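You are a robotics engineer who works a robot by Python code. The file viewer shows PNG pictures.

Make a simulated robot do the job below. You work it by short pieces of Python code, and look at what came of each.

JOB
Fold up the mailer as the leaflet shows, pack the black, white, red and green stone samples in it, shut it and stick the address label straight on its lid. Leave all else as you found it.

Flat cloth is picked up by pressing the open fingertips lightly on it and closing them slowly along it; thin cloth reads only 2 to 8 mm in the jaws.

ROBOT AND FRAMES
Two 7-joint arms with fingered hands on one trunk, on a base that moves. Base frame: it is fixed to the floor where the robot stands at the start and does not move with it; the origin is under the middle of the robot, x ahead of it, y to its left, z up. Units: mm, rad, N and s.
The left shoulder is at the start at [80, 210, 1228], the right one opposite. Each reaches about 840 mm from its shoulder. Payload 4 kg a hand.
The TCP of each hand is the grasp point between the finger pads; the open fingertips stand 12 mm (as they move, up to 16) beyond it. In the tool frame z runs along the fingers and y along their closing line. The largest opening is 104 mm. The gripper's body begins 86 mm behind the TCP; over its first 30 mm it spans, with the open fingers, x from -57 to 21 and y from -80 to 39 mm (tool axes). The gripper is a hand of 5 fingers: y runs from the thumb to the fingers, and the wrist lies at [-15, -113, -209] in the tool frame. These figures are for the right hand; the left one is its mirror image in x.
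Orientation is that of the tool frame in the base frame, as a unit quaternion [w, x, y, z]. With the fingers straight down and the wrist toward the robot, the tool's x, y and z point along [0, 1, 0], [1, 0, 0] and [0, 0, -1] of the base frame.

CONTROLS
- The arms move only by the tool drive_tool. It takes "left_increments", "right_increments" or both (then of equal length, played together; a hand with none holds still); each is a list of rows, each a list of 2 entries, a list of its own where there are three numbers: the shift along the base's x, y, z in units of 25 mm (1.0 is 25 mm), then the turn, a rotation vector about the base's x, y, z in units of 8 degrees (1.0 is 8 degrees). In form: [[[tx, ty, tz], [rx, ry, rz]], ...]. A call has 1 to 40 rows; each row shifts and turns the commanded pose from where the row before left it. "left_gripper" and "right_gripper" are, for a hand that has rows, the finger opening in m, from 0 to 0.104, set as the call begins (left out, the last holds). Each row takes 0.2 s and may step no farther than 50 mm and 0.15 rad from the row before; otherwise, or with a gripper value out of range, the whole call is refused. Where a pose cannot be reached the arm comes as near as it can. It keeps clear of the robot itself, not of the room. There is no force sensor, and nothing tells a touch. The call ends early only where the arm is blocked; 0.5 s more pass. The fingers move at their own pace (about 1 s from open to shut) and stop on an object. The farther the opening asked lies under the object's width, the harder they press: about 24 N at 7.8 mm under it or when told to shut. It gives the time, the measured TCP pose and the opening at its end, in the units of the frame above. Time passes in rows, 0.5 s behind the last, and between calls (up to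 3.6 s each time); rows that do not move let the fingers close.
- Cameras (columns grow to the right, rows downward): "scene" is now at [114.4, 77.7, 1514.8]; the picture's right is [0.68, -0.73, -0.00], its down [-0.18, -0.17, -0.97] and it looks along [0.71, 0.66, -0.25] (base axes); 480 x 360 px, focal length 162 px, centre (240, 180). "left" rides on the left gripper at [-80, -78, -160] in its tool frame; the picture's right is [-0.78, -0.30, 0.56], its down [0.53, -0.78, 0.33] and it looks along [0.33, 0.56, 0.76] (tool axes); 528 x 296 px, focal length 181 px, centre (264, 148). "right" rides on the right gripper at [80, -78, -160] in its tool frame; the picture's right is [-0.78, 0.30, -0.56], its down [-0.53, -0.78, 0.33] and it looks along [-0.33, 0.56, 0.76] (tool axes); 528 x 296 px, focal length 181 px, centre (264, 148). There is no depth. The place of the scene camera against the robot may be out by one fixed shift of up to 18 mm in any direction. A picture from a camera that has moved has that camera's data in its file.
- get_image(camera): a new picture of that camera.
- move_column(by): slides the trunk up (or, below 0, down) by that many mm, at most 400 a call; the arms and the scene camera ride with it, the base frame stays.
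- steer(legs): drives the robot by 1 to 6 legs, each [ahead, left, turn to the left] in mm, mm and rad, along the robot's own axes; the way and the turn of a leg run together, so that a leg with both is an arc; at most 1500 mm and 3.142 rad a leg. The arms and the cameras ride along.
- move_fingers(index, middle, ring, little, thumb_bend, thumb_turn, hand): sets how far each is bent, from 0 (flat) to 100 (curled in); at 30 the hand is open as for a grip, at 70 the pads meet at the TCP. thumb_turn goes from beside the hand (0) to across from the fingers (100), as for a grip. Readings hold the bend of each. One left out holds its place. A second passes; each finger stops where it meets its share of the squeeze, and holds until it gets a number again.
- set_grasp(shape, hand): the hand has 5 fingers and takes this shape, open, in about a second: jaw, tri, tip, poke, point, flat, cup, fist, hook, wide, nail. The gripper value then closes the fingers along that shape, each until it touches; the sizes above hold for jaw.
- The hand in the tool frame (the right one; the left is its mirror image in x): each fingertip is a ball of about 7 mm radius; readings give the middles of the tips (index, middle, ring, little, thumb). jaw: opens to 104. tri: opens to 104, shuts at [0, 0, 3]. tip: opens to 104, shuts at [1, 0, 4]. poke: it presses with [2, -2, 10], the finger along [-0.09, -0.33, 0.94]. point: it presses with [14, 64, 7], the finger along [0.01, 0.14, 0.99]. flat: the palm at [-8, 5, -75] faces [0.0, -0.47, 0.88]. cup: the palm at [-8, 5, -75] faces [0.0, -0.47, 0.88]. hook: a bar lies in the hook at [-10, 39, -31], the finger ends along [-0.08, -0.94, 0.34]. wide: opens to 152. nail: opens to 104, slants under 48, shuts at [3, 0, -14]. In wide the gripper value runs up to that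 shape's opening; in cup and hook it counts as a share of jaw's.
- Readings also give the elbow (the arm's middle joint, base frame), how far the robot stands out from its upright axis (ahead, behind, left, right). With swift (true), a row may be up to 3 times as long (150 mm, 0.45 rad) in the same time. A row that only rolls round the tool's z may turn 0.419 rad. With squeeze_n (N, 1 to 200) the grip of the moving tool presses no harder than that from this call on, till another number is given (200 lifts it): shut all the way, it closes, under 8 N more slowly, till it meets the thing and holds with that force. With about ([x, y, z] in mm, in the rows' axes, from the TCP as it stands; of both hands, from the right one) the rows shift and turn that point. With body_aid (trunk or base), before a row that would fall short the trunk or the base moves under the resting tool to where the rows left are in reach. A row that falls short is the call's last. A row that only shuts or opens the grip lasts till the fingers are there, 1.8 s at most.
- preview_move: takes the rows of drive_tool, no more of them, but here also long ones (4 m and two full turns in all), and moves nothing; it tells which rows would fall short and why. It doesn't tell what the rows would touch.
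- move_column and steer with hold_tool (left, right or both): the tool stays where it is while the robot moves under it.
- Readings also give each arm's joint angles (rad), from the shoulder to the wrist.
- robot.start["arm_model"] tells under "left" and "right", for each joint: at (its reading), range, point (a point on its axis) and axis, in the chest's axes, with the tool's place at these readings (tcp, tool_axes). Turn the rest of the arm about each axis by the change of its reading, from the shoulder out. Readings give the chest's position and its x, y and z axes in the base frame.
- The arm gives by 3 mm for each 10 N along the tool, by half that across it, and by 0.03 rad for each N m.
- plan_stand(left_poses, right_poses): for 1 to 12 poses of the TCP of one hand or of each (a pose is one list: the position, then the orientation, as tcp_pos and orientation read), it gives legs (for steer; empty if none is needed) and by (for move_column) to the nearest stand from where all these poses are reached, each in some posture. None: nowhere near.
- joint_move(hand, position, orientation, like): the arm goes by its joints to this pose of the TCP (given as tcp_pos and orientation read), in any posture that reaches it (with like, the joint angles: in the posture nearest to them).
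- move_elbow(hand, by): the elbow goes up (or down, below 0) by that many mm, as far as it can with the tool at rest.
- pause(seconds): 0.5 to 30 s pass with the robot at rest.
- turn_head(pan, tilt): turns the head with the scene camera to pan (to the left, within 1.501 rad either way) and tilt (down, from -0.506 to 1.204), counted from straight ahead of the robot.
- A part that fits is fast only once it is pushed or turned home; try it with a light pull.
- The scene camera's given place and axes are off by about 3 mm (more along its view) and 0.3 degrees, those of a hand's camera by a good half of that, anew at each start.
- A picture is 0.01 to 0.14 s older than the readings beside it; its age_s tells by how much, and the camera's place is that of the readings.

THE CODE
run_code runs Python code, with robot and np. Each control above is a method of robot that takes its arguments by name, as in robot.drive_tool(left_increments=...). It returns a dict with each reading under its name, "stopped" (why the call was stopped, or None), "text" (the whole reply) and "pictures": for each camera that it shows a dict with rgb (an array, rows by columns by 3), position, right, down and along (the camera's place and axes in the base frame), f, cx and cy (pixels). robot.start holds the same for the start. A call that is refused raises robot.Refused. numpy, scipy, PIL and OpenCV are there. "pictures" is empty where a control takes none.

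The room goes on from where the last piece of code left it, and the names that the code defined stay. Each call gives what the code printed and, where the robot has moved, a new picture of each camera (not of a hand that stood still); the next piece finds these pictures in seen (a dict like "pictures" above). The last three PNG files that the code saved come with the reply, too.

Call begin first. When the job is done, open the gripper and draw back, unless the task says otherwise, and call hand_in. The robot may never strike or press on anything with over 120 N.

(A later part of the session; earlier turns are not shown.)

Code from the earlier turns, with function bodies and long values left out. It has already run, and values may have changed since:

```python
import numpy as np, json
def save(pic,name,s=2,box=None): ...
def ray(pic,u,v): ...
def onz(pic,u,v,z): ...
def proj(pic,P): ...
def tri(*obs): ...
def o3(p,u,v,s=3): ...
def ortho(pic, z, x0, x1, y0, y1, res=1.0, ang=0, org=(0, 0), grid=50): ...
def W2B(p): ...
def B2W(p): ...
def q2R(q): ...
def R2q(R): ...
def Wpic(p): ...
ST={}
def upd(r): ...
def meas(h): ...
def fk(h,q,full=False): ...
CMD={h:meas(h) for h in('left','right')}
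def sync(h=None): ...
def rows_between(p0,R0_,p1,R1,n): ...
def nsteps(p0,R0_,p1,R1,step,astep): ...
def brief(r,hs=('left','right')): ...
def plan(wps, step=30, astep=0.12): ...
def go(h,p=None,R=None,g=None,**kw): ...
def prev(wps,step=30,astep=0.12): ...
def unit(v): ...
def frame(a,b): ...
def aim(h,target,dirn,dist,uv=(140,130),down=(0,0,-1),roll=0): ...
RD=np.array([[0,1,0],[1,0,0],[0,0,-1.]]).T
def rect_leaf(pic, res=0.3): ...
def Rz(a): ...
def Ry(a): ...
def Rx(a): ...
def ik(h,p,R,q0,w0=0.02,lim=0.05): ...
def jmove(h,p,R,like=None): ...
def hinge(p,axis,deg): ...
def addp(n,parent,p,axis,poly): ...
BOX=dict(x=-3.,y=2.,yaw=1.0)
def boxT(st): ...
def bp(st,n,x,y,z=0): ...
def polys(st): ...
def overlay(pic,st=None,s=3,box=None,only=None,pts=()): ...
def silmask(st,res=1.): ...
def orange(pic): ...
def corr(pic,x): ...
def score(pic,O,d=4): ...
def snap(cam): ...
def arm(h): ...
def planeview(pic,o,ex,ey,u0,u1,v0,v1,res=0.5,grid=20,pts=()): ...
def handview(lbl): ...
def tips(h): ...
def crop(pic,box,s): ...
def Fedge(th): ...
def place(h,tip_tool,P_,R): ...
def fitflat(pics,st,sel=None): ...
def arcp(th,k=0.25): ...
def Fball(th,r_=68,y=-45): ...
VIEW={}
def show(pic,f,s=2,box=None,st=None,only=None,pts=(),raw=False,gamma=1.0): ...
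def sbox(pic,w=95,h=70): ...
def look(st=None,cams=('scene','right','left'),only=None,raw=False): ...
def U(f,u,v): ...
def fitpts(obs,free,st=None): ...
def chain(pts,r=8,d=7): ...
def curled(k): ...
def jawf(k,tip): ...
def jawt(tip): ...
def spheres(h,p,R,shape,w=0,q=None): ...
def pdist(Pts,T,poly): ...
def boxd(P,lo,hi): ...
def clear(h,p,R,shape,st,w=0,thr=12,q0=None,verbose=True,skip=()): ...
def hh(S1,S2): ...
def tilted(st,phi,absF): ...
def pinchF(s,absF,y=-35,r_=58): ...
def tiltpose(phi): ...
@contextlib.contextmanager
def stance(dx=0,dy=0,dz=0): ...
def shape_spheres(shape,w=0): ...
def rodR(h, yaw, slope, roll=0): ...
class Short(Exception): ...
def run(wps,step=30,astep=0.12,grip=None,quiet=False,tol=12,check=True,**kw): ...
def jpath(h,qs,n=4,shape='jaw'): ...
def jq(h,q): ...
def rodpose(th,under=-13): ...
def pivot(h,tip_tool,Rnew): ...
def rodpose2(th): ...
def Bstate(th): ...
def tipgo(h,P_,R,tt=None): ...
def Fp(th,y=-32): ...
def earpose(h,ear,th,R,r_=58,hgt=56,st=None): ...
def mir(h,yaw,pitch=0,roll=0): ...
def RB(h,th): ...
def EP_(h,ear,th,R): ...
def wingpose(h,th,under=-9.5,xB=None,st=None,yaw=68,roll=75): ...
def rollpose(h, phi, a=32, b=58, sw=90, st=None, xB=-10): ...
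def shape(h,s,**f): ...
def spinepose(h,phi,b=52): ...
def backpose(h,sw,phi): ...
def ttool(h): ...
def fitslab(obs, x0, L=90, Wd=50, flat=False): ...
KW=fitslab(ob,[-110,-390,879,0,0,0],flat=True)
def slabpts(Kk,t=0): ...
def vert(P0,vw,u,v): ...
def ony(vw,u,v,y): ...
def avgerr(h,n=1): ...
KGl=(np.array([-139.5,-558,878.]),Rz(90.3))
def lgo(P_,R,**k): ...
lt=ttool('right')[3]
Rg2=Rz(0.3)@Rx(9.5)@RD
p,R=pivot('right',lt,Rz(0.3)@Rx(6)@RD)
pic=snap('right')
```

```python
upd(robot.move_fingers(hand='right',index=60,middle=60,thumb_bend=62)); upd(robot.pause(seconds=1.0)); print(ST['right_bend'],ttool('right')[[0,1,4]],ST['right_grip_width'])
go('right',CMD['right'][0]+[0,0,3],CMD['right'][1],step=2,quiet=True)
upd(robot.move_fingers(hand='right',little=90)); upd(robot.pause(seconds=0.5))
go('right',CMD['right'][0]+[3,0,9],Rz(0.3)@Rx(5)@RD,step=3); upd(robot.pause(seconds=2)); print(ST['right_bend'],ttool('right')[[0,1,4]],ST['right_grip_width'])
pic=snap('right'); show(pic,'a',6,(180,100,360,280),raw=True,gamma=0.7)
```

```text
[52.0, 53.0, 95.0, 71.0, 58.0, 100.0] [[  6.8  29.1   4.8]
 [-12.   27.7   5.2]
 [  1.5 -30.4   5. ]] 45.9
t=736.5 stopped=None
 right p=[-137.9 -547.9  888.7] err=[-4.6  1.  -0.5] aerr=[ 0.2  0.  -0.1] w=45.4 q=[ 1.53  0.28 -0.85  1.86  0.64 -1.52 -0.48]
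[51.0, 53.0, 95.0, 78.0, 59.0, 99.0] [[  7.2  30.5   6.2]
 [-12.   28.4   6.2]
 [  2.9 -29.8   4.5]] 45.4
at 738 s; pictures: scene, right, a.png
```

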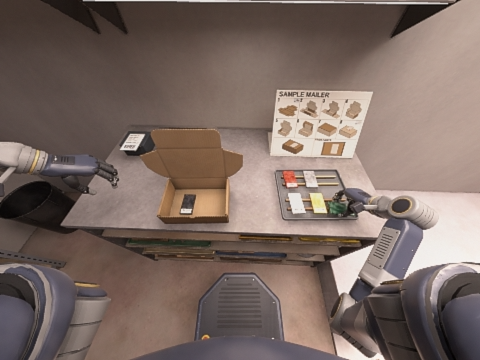

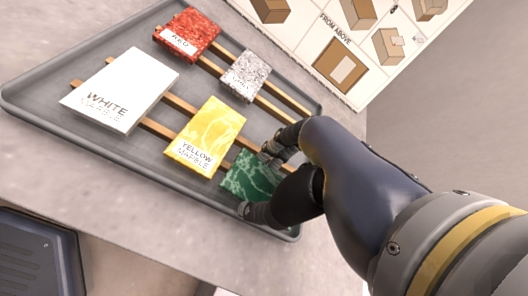

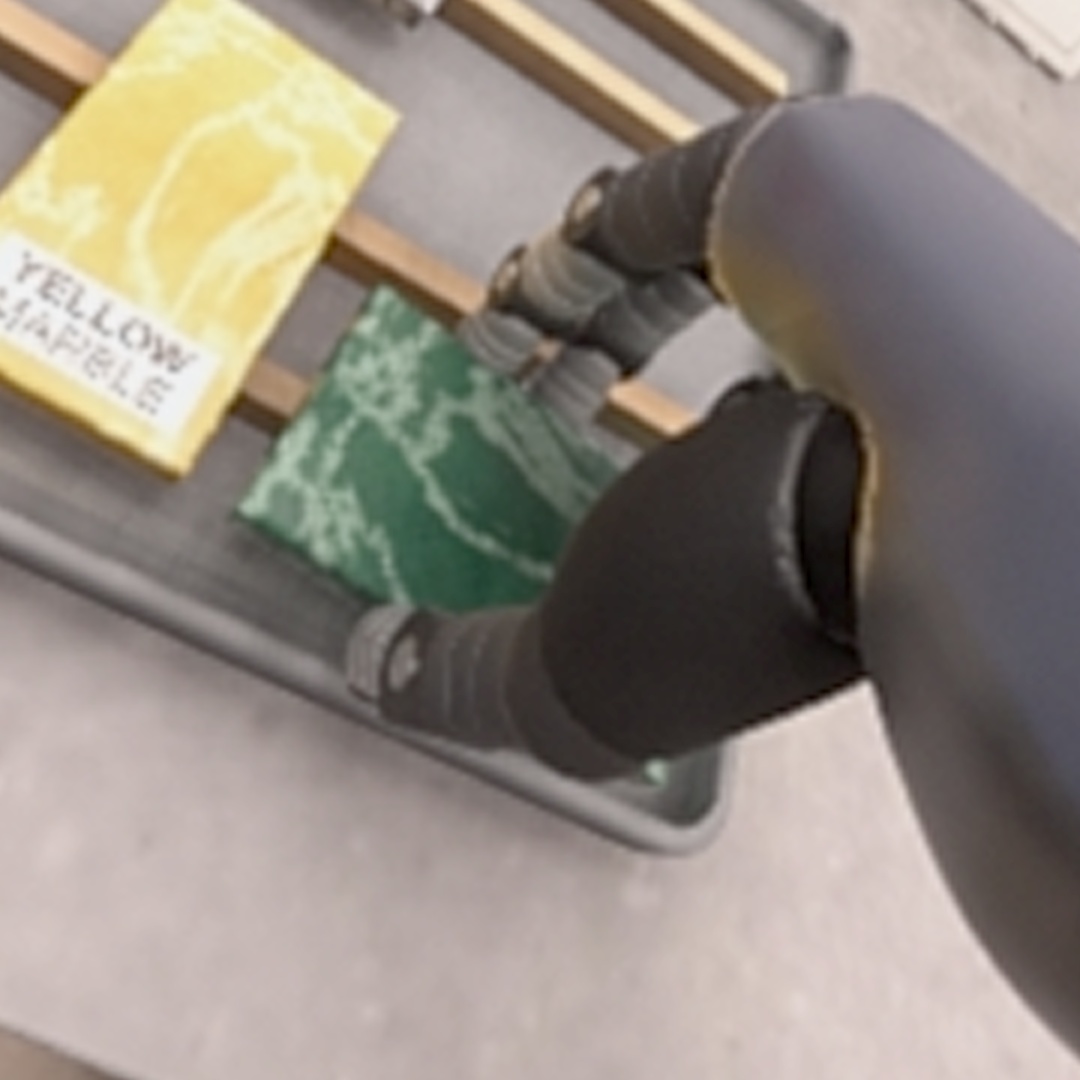

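```python
go('right',CMD['right'][0]+[5,0,22],Rz(0.3)@Rx(3)@RD,step=5); upd(robot.pause(seconds=1.5)); print(ST['right_grip_width'])
pic=snap('right'); show(pic,'a',6,(180,100,360,280),raw=True,gamma=0.7)
p,R=meas('right'); VIEW['m']=VIEW['a']
```

```text
t=739.7 stopped=None
 right p=[-130.6 -548.1  911.4] err=[-2.4  0.9  0.2] aerr=[-0.1 -0.1 -0.1] w=45.4 q=[ 1.49  0.33 -0.85  1.9   0.63 -1.54 -0.42]
45.4
at 741 s; pictures: scene, right, a.png
```

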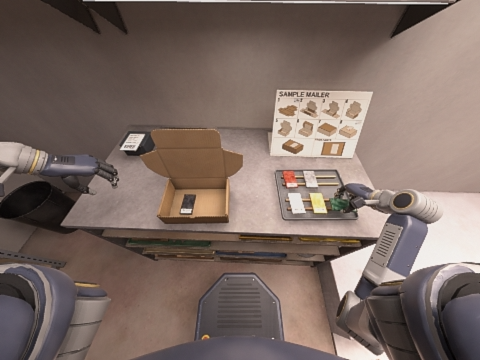

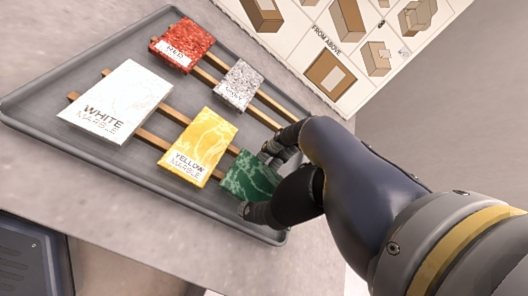

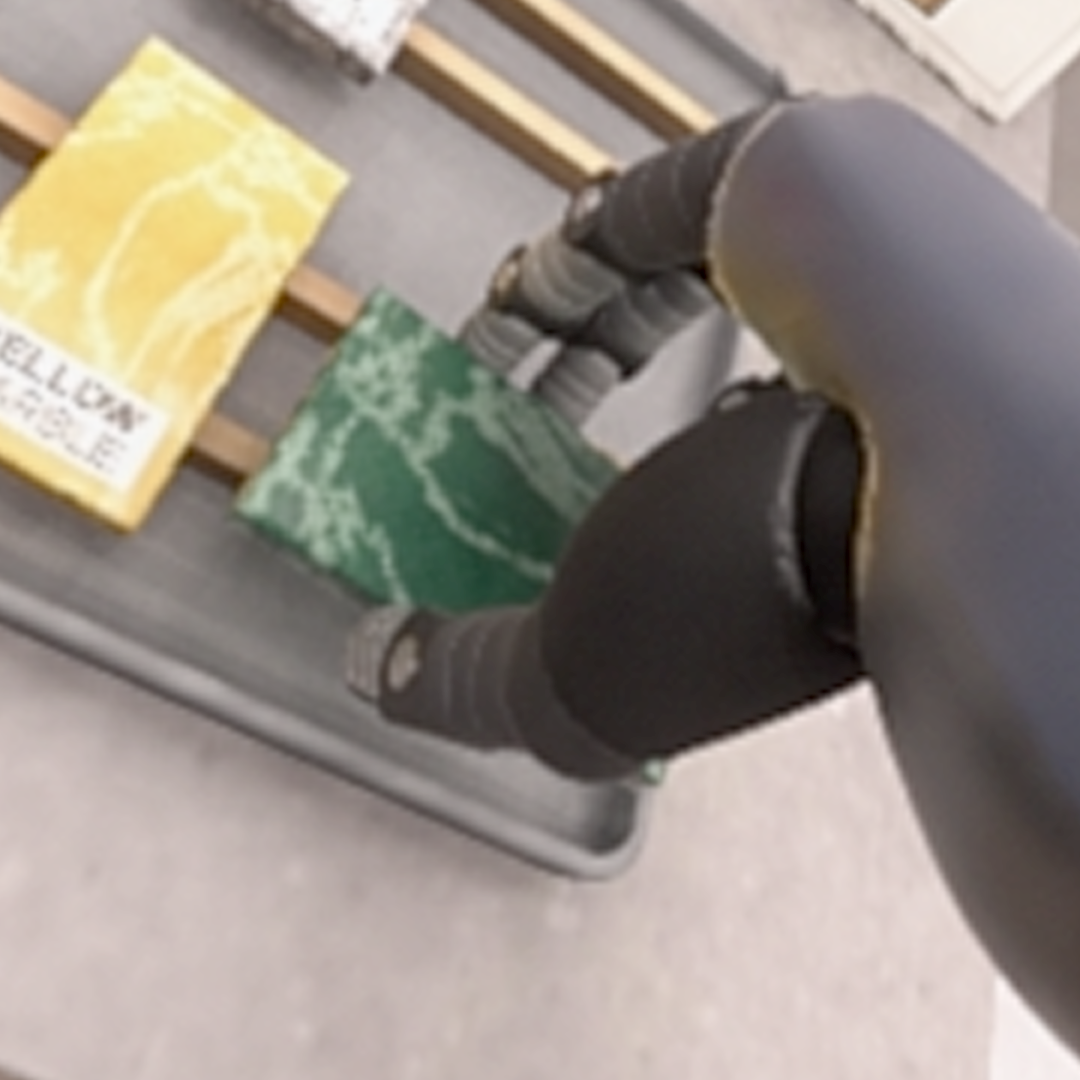

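```python
p,R=meas('right')
Kh=fitslab([((1,-1),'m',378,287),((1,1),'m',240,512),((-1,1),'m',660,785)],[-131,-558,910,88,3,0])
print((Kh[0]-p)@R)
Rp=Rz(90)@Rx(4)@RD
pp=bp(BOX,'base',-7,-40,0)
for z in (15,60,140): clear('right',pp+[0,0,z],Rp,'tri',BOX,w=55)
run({'right':[(np.array([-125,-530,960.]),Rz(8)@Rx(4)@RD),(np.array([-125,-340,990.]),Rz(55)@Rx(4)@RD),(np.array([-125,-170,990.]),Rp),(pp+[-5,0,140],Rp)]},step=20,astep=0.06)
print(ST['right_grip_width'])
go('right',pp+[0,0,32],Rp,step=15); upd(robot.pause(seconds=0.5)); print(avgerr('right'),ttool('right')[[0,1,4]])
P=look(BOX)
```

```text
[-132.6 -559.9  907.1   84.3    0.7    0.2] rms 0.0
[-11.996  -2.032   3.517]
right [-111.  -34.  866.] q [-0.01  0.77 -0.96  1.24  1.07 -1.25 -0.69]  base 3@[-11, 34, 4] | table 6@[-11, 34, 4]
right [-111.  -34.  911.] q [-0.01  0.84 -0.93  1.31  1.09 -1.33 -0.61]  
right [-111.  -34.  991.] q [-0.03  0.98 -0.87  1.38  1.16 -1.47 -0.48]  
t=748.8 stopped=None
 right p=[-120.1  -32.3  989.5] err=[-4.1  1.7 -1.5] aerr=[ 0.1 -0.1 -0.2] w=45.4 q=[ 0.03  1.02 -0.99  1.43  1.22 -1.41 -0.42]
45.4
t=751.4 stopped=None
 right p=[-113.8  -32.5  884.3] err=[-2.8  1.5  1.3] aerr=[ 0.1 -0.1 -0.2] w=45.4 q=[ 0.05  0.84 -1.08  1.3   1.14 -1.22 -0.61]
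[-2.91   1.502  1.2  ] [[  7.2  30.5   6.2]
 [-12.   28.4   6.2]
 [  2.9 -29.8   4.5]]
at 752 s; pictures: scene, right, a.png, b.png, c.png
```

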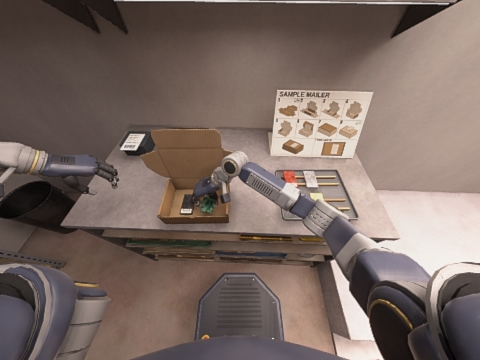

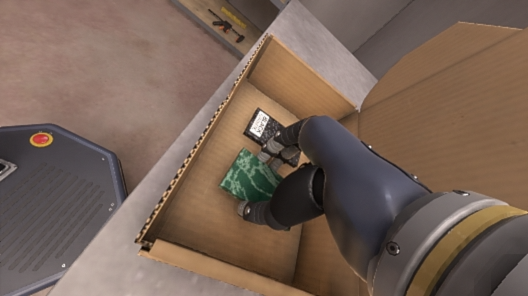

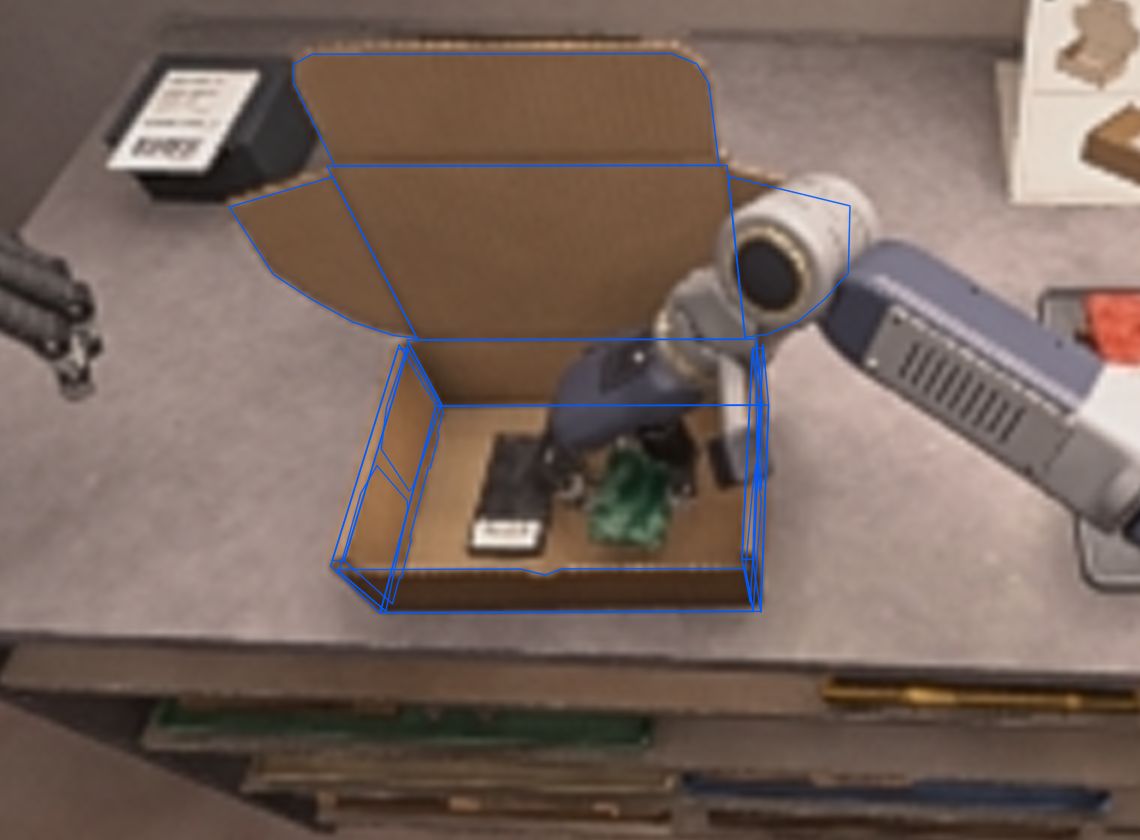

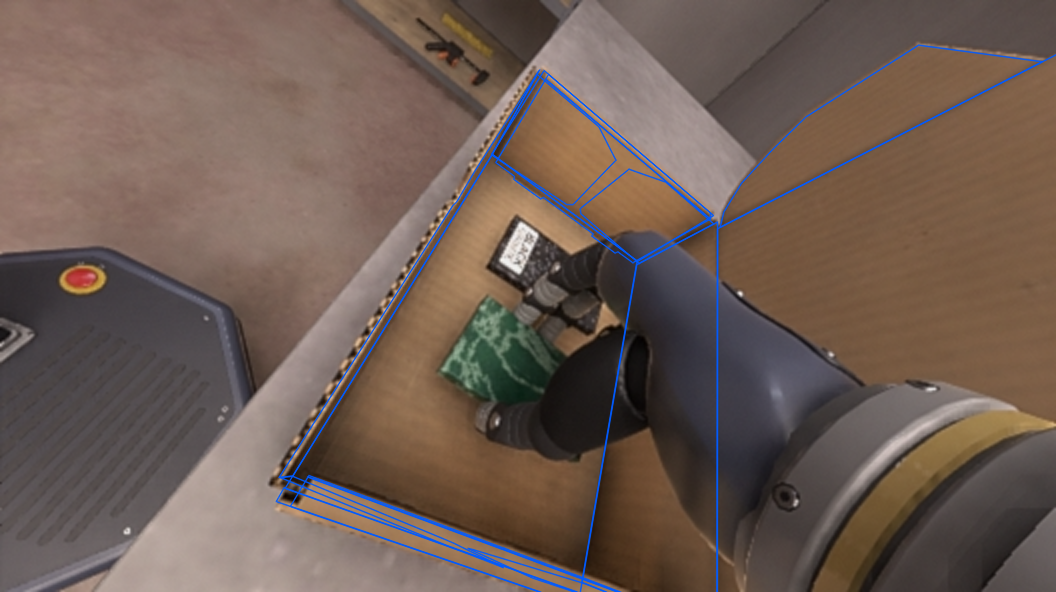

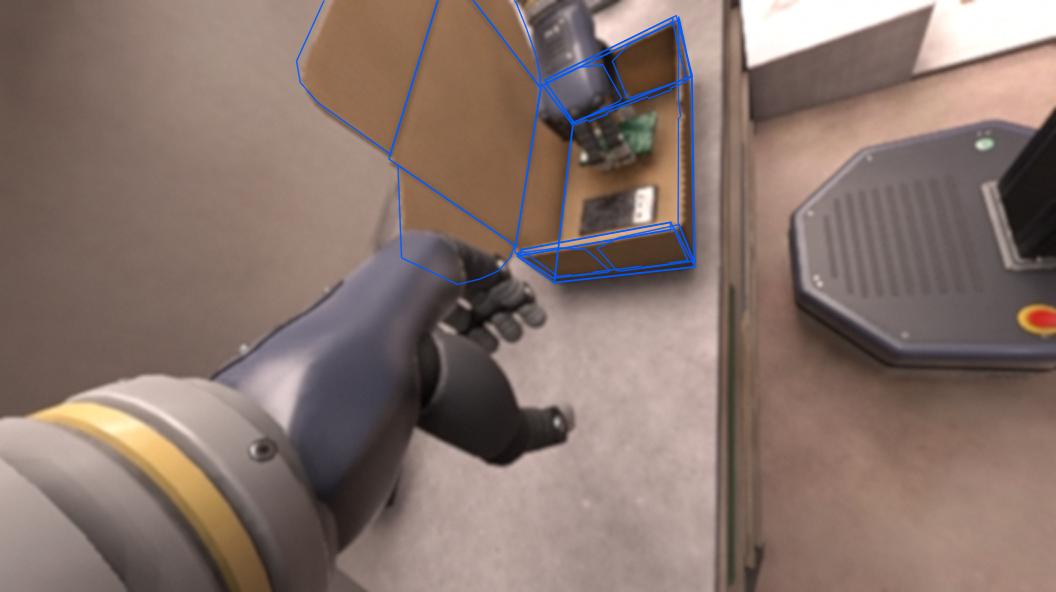

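```python
Rq=Rx(1.5)@Rz(94)@Rx(3)@RD
go('right',pp+[0,-2,20],Rq,step=5)
go('right',pp+[0,-2,13.5],Rq,step=2); upd(robot.pause(seconds=0.5)); print(avgerr('right'),tips('right')[[0,1,4]])
for b in (51,47):
    upd(robot.move_fingers(hand='right',index=b,middle=b,thumb_bend=b+1)); print(ST['right_bend'],ST['right_grip_width'])
upd(robot.pause(seconds=0.5))
go('right',pp+[0,-2,45],Rq,step=8); go('right',pp+[0,-10,140],Rz(90)@RD,step=20)
pic=snap('right'); show(pic,'b',5,(150,120,330,290),raw=True); PB2=pic
```

```text
t=752.8 stopped=None
 right p=[-113.3  -33.6  870.5] err=[-2.3  2.4 -0.5] aerr=[-0.2  0.  -0.2] w=45.4 q=[ 0.06  0.82 -1.08  1.26  1.18 -1.2  -0.73]
t=753.7 stopped=None
 right p=[-113.1  -33.4  866.6] err=[-2.1  2.6  2.1] aerr=[-0.1 -0.1 -0.3] w=45.4 q=[ 0.06  0.81 -1.08  1.25  1.18 -1.2  -0.74]
[-2.13   2.563  2.1  ] [[-122.571   -3.356  861.444]
 [-103.3     -4.203  860.457]
 [-114.34   -63.27   861.582]]
[51.0, 52.0, 95.0, 82.0, 43.0, 98.0] 56.3
[47.0, 44.0, 95.0, 88.0, 48.0, 99.0] 59.2
t=758.5 stopped=None
 right p=[-112.5  -34.1  896.6] err=[-1.5  1.9  0.6] aerr=[-0.2 -0.1 -0.3] w=59.2 q=[ 0.05  0.85 -1.06  1.31  1.18 -1.25 -0.68]
t=759.8 stopped=None
 right p=[-112.6  -41.1  991.6] err=[-1.6  2.9  0.6] aerr=[0.  0.2 0.1] w=59.1 q=[ 0.07  1.01 -1.    1.48  1.18 -1.41 -0.44]
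at 760 s; pictures: scene, right, b.png
```

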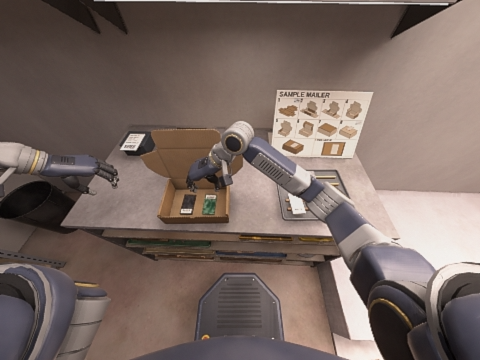

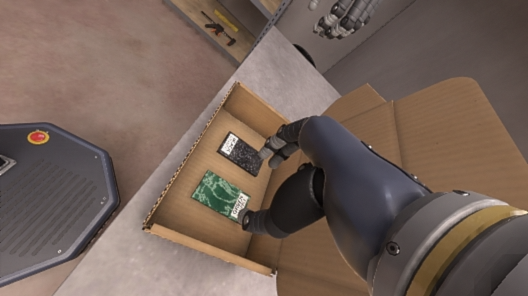

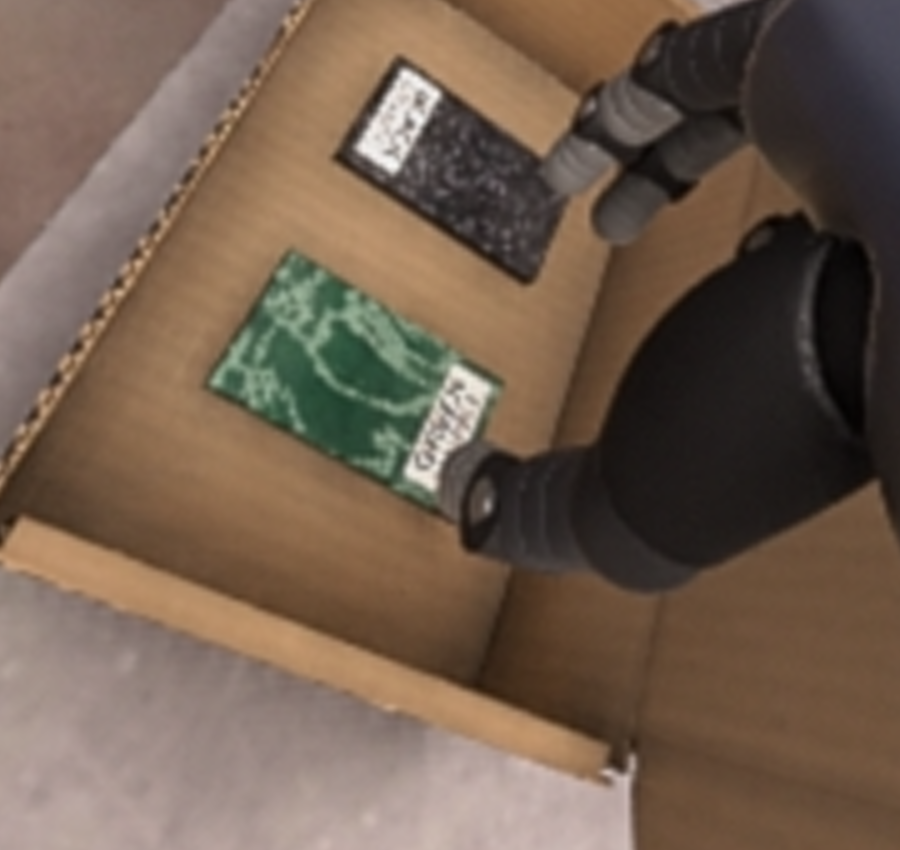

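```python
VIEW['n']=VIEW['b']
BK=fitslab([((-1,1),'n',401,56),((-1,-1),'n',337,155),((1,-1),'n',528,281)],[-102,51,861,0,0,0],flat=True)
BG=fitslab([((-1,1),'n',291,250),((-1,-1),'n',205,384),((1,1),'n',504,382)],[-102,-35,861,0,0,0],flat=True)
def pick(Kk,yaw):
    R=Rz(90+yaw)@RD; p=np.array([Kk[0][0],Kk[0][1],879.5])
    go('right',p+[0,0,100],R,g=62)
    go('right',p+[0,0,20],R,step=15,quiet=True); upd(robot.pause(seconds=0.5)); e=avgerr('right'); print(e)
    go('right',p-e*[1,1,0.5],R,step=4); upd(robot.pause(seconds=0.5)); print(avgerr('right'),tips('right')[[0,1,4]])
    pic=snap('right'); show(pic,'a',6,(180,100,360,280),raw=True,gamma=0.9,pts=slabpts(Kk))
go('right',np.array([-120,-250,990.]),Rz(90)@RD,g=62)
pick(KW,1.7)
```

```text
[-101.9   57.6  852.    -2.8    0.     0. ] rms 0.27
[-103.8  -36.3  860.9   -2.9   -0.     0. ] rms 0.13
t=761.8 stopped=None
 right p=[-122.8 -248.1  989.2] err=[-2.8  1.9 -0.8] aerr=[ 0.3 -0.  -0. ] w=62.1 q=[ 0.68  0.83 -0.98  1.77  1.34 -1.7  -0.77]
t=763.6 stopped=None
 right p=[-112.9 -390.   979.8] err=[-2.   1.2  0.3] aerr=[ 0.1 -0.1 -0.1] w=62.1 q=[ 1.05  0.96 -1.08  1.61  1.55 -1.77 -1.14]
[-3.443  1.726 -0.4  ]
t=767.4 stopped=None
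 right p=[-111.  -390.9  878.8] err=[-3.5  2.1 -0.9] aerr=[ 0.1 -0.  -0.1] w=62.1 q=[ 1.11  0.78 -1.22  1.5   1.38 -1.64 -1.36]
[-3.509  2.528 -1.4  ] [[-121.114 -352.726  874.773]
 [-102.813 -352.512  874.777]
 [-109.459 -429.229  874.923]]
at 768 s; pictures: scene, right, a.png
```

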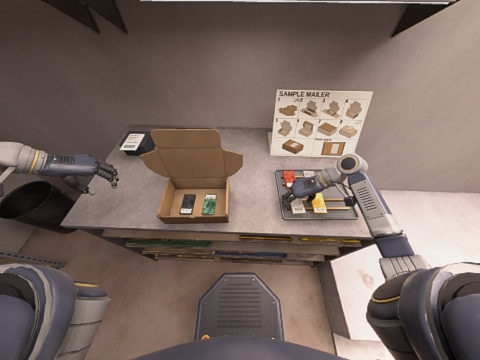

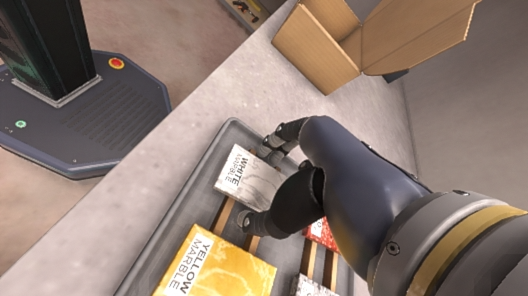

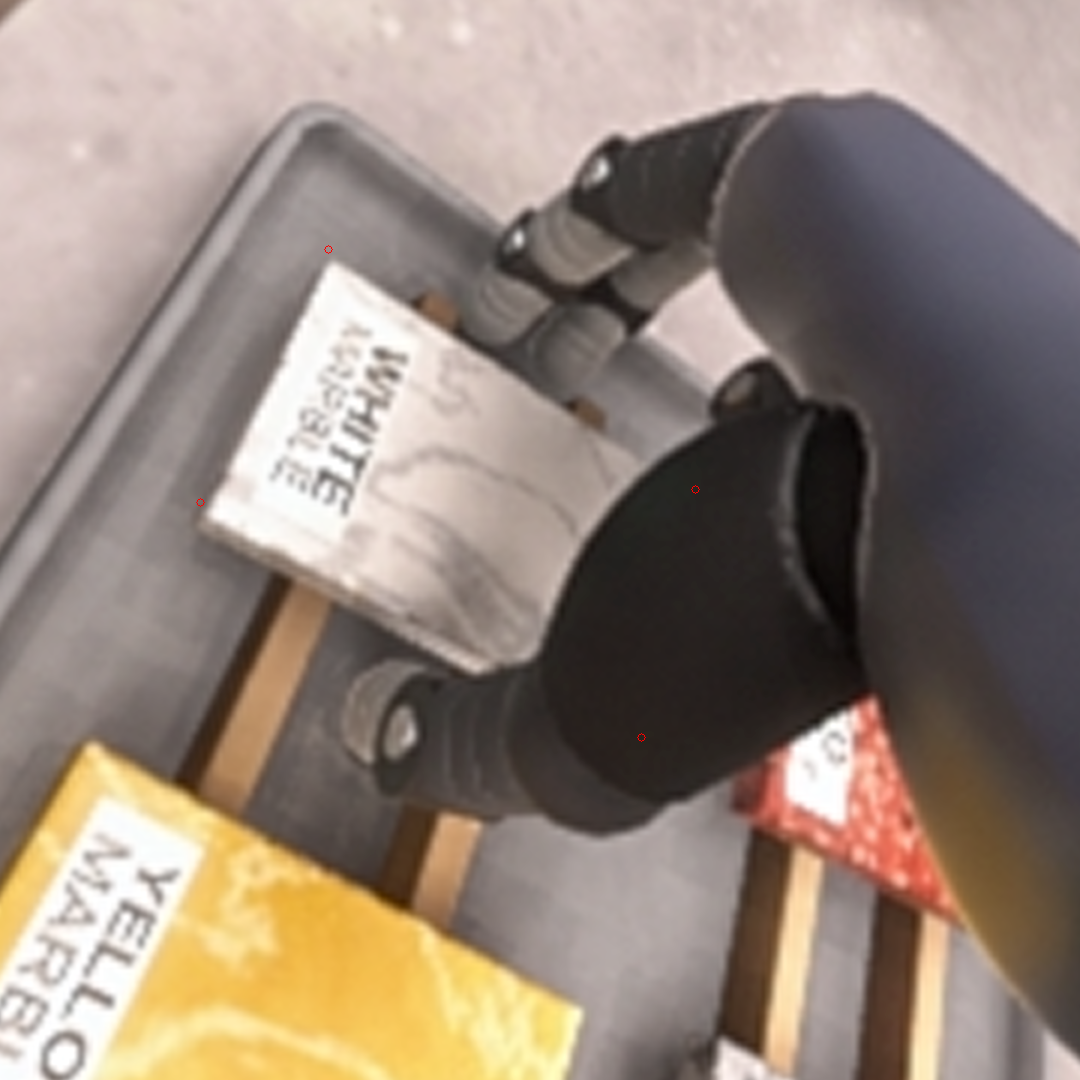

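```python
def lift_carry(dest,yaw):
    go('right',CMD['right'][0]+[0,0,0.2],CMD['right'][1],g=0,squeeze_n=20); upd(robot.pause(seconds=1.0)); print(ST['right_grip_width'],ttool('right')[[0,1,4]])
    z0=meas('right')[0][2]
    go('right',CMD['right'][0]+[0,0,25],CMD['right'][1],step=6); upd(robot.pause(seconds=0.5)); print(ST['right_grip_width'])
    assert 42<ST['right_grip_width']<52
    R=Rz(90+yaw)@RD; p=CMD['right'][0]
    run({'right':[(np.array([p[0],p[1],960.]),CMD['right'][1]),(np.array([-125,-300,990.]),R),(np.array([-120,dest[1],990.]),R),(np.array([dest[0],dest[1],960.]),R),(np.array([dest[0],dest[1],890.]),R)]},step=20,astep=0.06)
    upd(robot.pause(seconds=0.5)); print(avgerr('right'),ST['right_grip_width'],z0)
    pic=snap('right'); show(pic,'a',6,(180,100,360,280),raw=True,gamma=0.9)
    return R
Rw=lift_carry([-101.5,49.5],-2.8)
```

```text
t=769.6 stopped=None
 right p=[-110.7 -390.4  878.4] err=[-3.3  2.6 -1.5] aerr=[-0.  -0.1 -0.3] w=41.4 q=[ 1.11  0.78 -1.22  1.5   1.38 -1.64 -1.36]
41.3 [[  9.3  27.6   3.8]
 [ -7.2  27.2   4.3]
 [  0.6 -32.4   2.9]]
t=772.0 stopped=None
 right p=[-111.4 -391.1  903.8] err=[-4.   1.9 -1.1] aerr=[ 0.1 -0.  -0.2] w=40.9 q=[ 1.1   0.82 -1.18  1.53  1.41 -1.68 -1.31]
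40.2
Traceback (most recent call last):
  File "code156", line 11, in <module>
    Rw=lift_carry([-101.5,49.5],-2.8)
  File "code156", line 5, in lift_carry
    assert 42<ST['right_grip_width']<52
           ^^^^^^^^^^^^^^^^^^^^^^^^^^^^
AssertionError
at 772 s; pictures: scene, right
```

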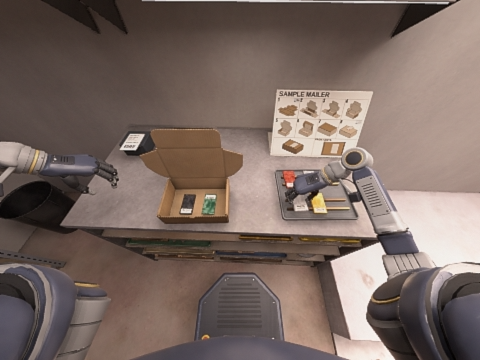

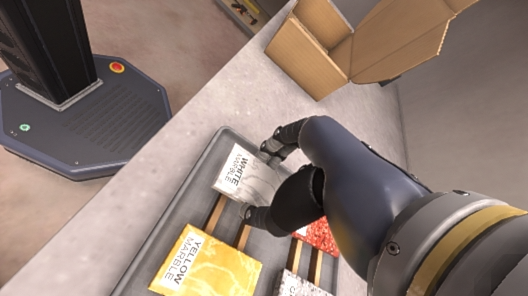

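```python
print(ttool('right')[[0,1,4]]); pic=snap('right'); show(pic,'a',6,(180,100,360,280),raw=True,gamma=0.9)
upd(robot.pause(seconds=3)); print(ST['right_grip_width'],ttool('right')[[0,1,4]]); pic=snap('right'); show(pic,'b',6,(180,100,360,280),raw=True,gamma=0.9)
```

```text
[[  9.4  28.3   4.6]
 [ -7.7  27.8   4.1]
 [  1.4 -32.6   2.5]]
39.5 [[  9.2  26.8   3.5]
 [ -9.2  27.2   4.5]
 [  0.3 -32.2   2.9]]
at 775 s; pictures: scene, a.png, b.png
```

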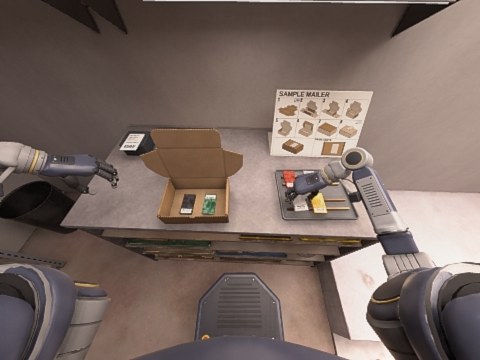

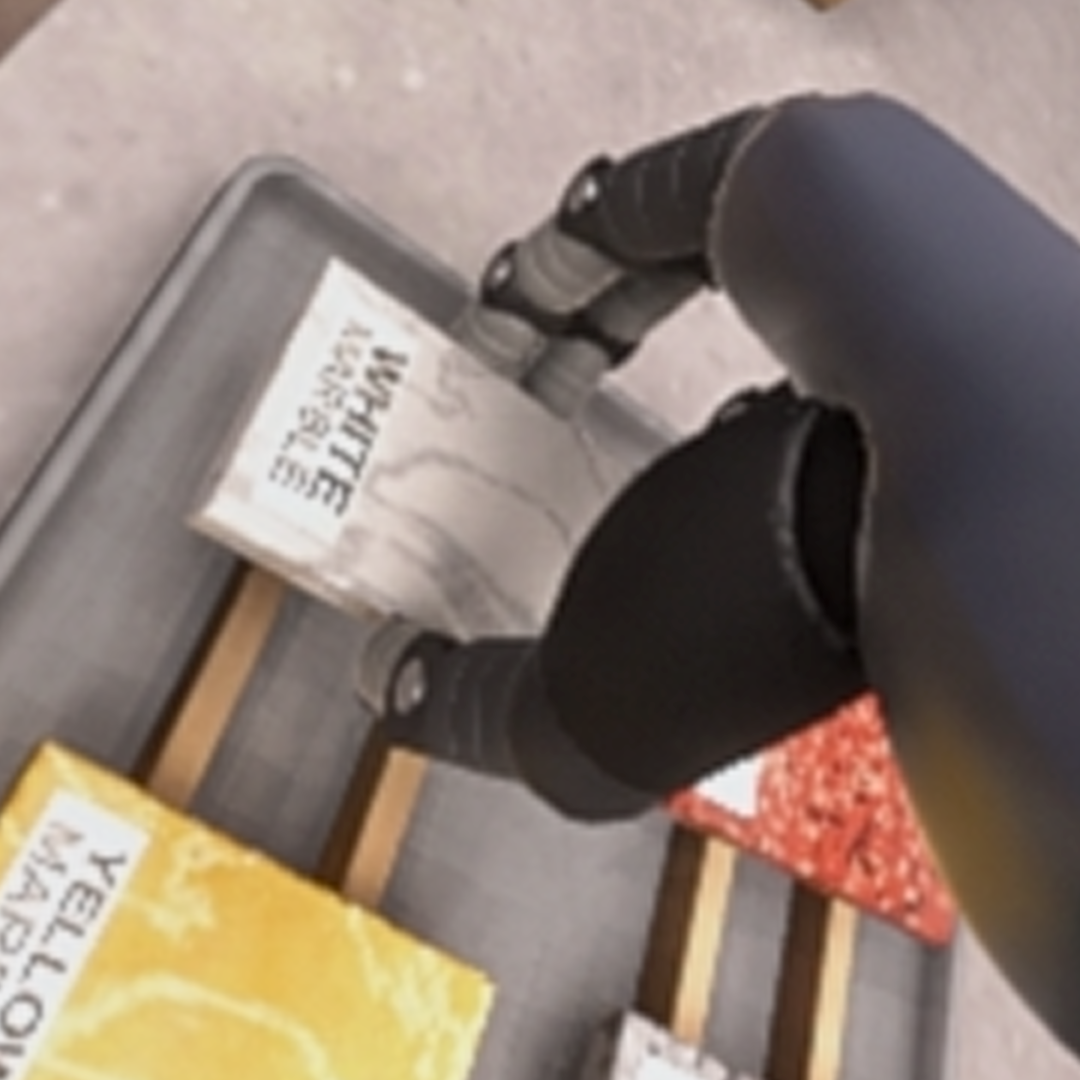

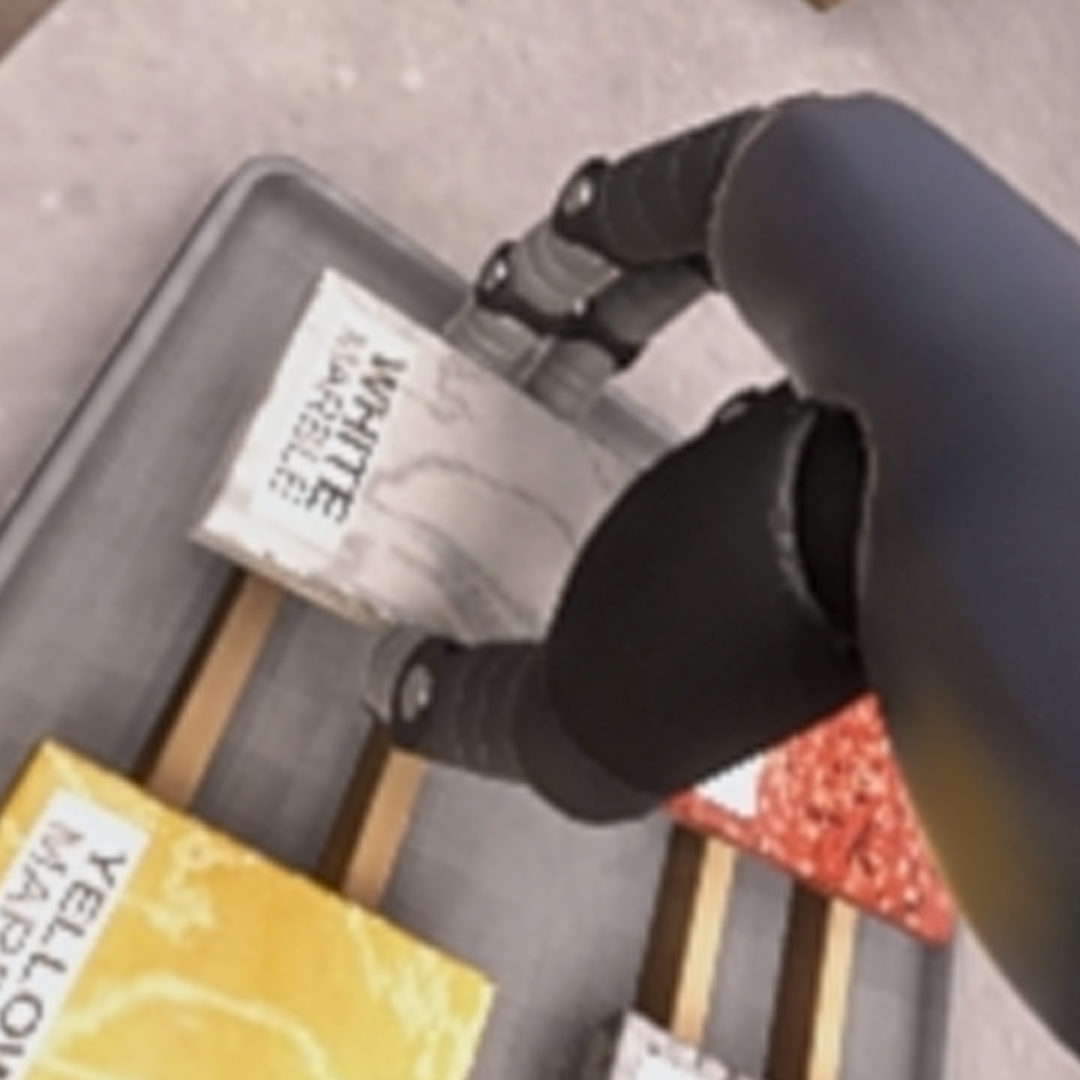

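```python
go('right',CMD['right'][0]+[0,0,-19],CMD['right'][1],step=6)
print(ST['right_bend'])
upd(robot.move_fingers(hand='right',index=60,middle=60,thumb_bend=62)); upd(robot.pause(seconds=1.0))
print(ST['right_bend'],ST['right_grip_width'],ttool('right')[[0,1,4]]); pic=snap('right'); show(pic,'a',6,(180,100,360,280),raw=True,gamma=0.9)
upd(robot.pause(seconds=5)); print(ST['right_grip_width'],ttool('right')[[0,1,4]]); pic=snap('right'); show(pic,'b',6,(180,100,360,280),raw=True,gamma=0.9)
```

```text
t=776.7 stopped=None
 right p=[-109.  -390.4  883.8] err=[-1.5  2.6 -2.1] aerr=[ 0.1  0.1 -0.2] w=39.5 q=[ 1.1   0.79 -1.22  1.5   1.4  -1.64 -1.35]
[54.0, 55.0, 100.0, 100.0, 55.0, 100.0]
[52.0, 52.0, 100.0, 100.0, 60.0, 100.0] 45.4 [[  3.6  30.    4.2]
 [-11.9  29.9   4.9]
 [ -1.4 -30.4   5.5]]
45.4 [[  3.6  30.    4.2]
 [-11.9  29.9   4.9]
 [ -1.4 -30.4   5.5]]
at 784 s; pictures: scene, right, a.png, b.png
```

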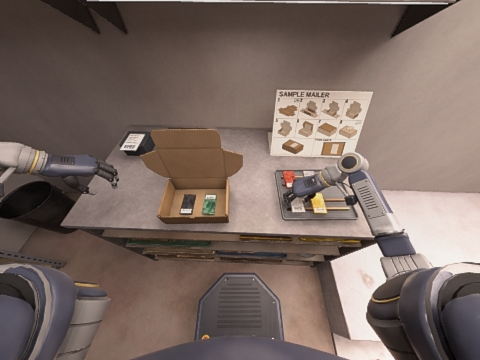

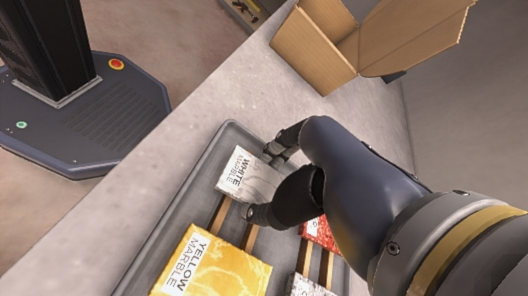

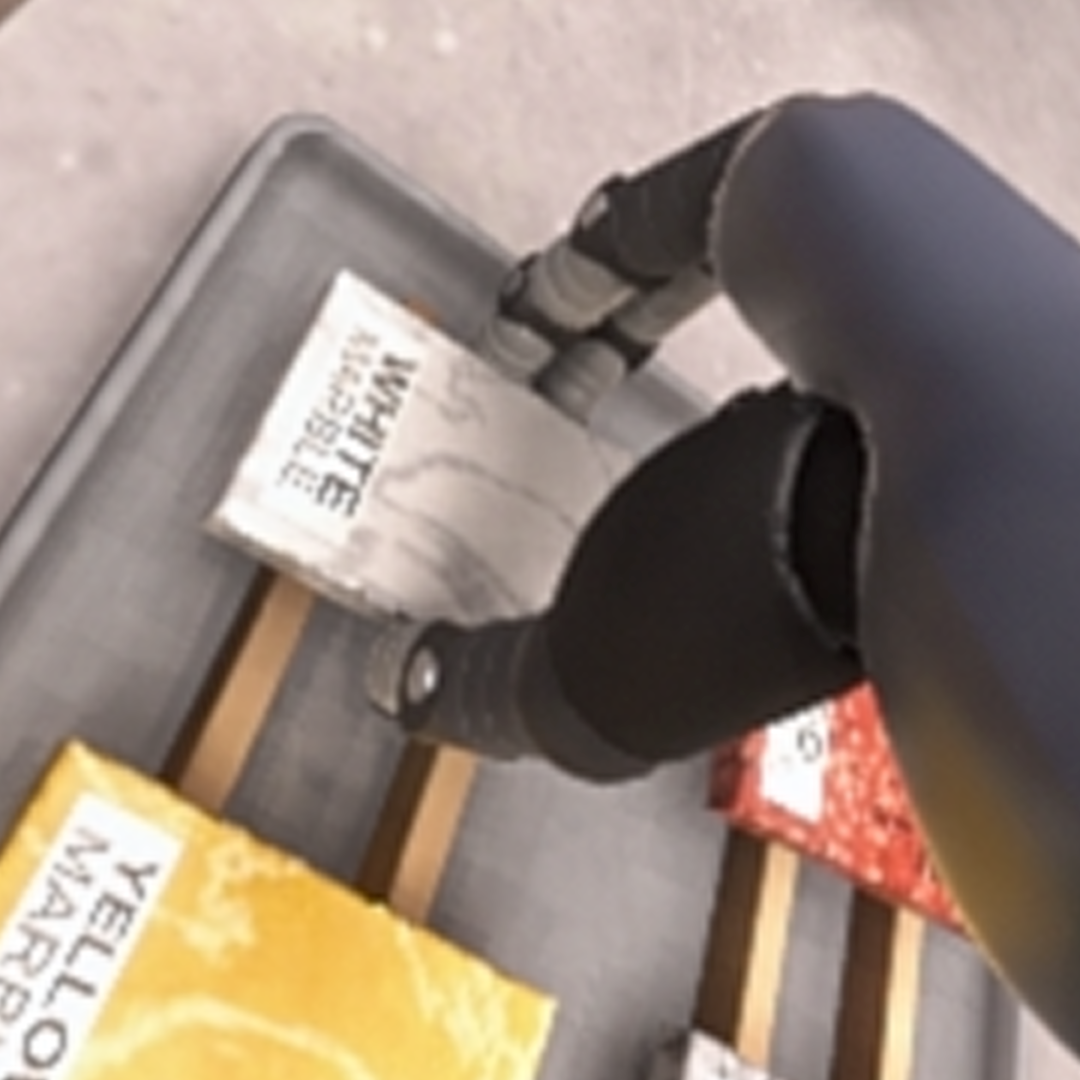

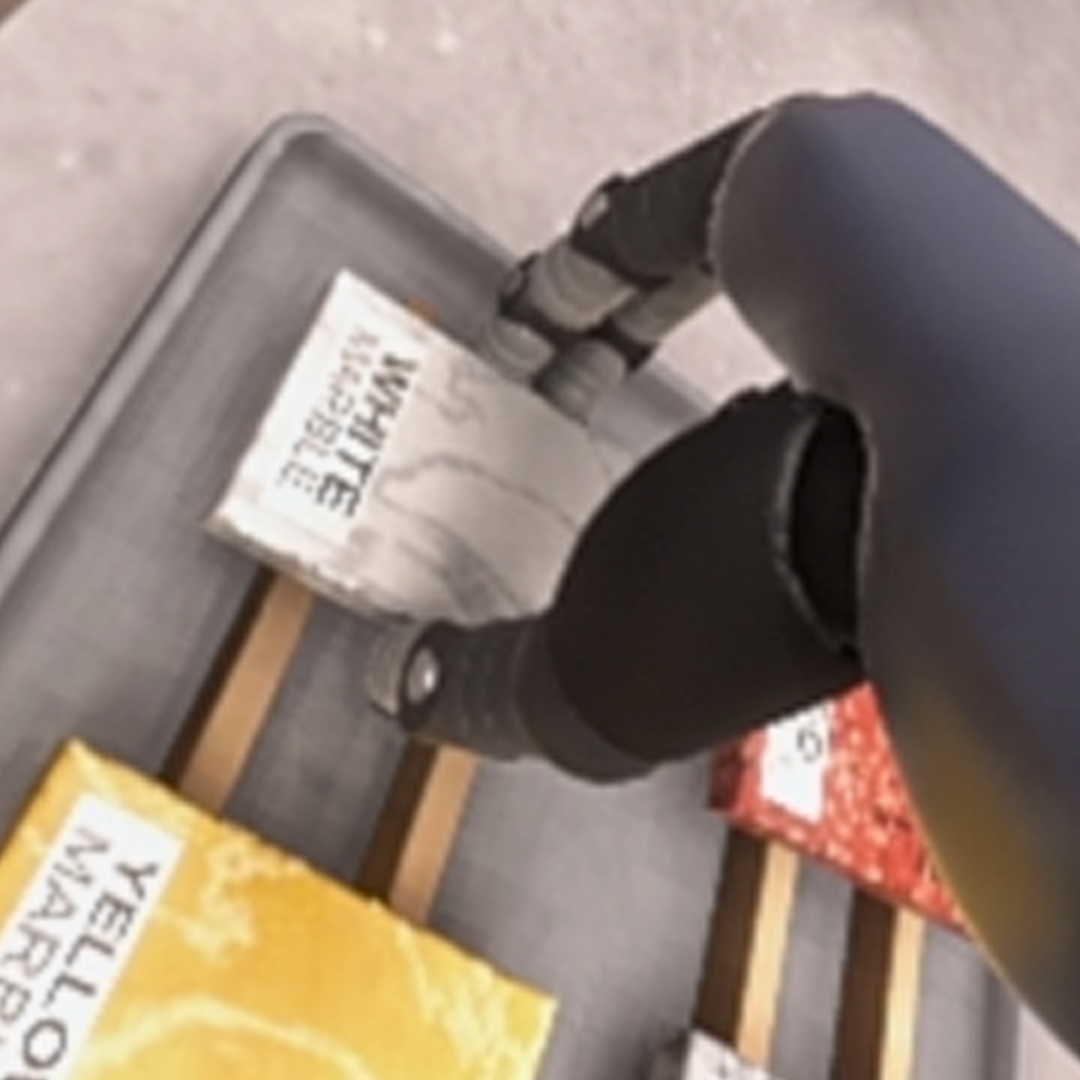

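```python
def carry(dest,yaw):
    go('right',CMD['right'][0]+[0,0,20],CMD['right'][1],step=6); upd(robot.pause(seconds=1.5)); print(ST['right_grip_width'],ttool('right')[[0,1,4]])
    pic=snap('right'); show(pic,'a',6,(180,100,360,280),raw=True,gamma=0.9)
    assert 43<ST['right_grip_width']<50
    R=Rz(90+yaw)@RD; p=CMD['right'][0]
    run({'right':[(np.array([p[0],p[1],960.]),CMD['right'][1]),(np.array([-125,-300,990.]),R),(np.array([-120,dest[1],990.]),R),(np.array([dest[0],dest[1],960.]),R),(np.array([dest[0],dest[1],885.]),R)]},step=20,astep=0.06)
    upd(robot.pause(seconds=0.5)); print(avgerr('right'),ST['right_grip_width'])
    pic=snap('right'); show(pic,'b',6,(180,100,360,280),raw=True,gamma=0.9)
    return R
Rw=carry([-103.5,50.],-2.8)
```

```text
t=784.8 stopped=None
 right p=[-108.9 -390.6  905.9] err=[-1.5  2.4 -0. ] aerr=[ 0.1  0.1 -0.2] w=45.4 q=[ 1.09  0.82 -1.19  1.53  1.42 -1.68 -1.3 ]
45.4 [[  3.6  30.    4.2]
 [-11.9  29.9   4.9]
 [ -1.4 -30.4   5.5]]
t=793.8 stopped=None
 right p=[-106.7   53.4  884.7] err=[-3.2  3.4 -0.3] aerr=[-0.  -0.2  0.1] w=45.4 q=[-0.19  1.   -1.17  1.1   1.14 -1.02 -0.44]
[-3.18  3.44 -0.2 ] 45.4
at 794 s; pictures: scene, right, a.png, b.png
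```

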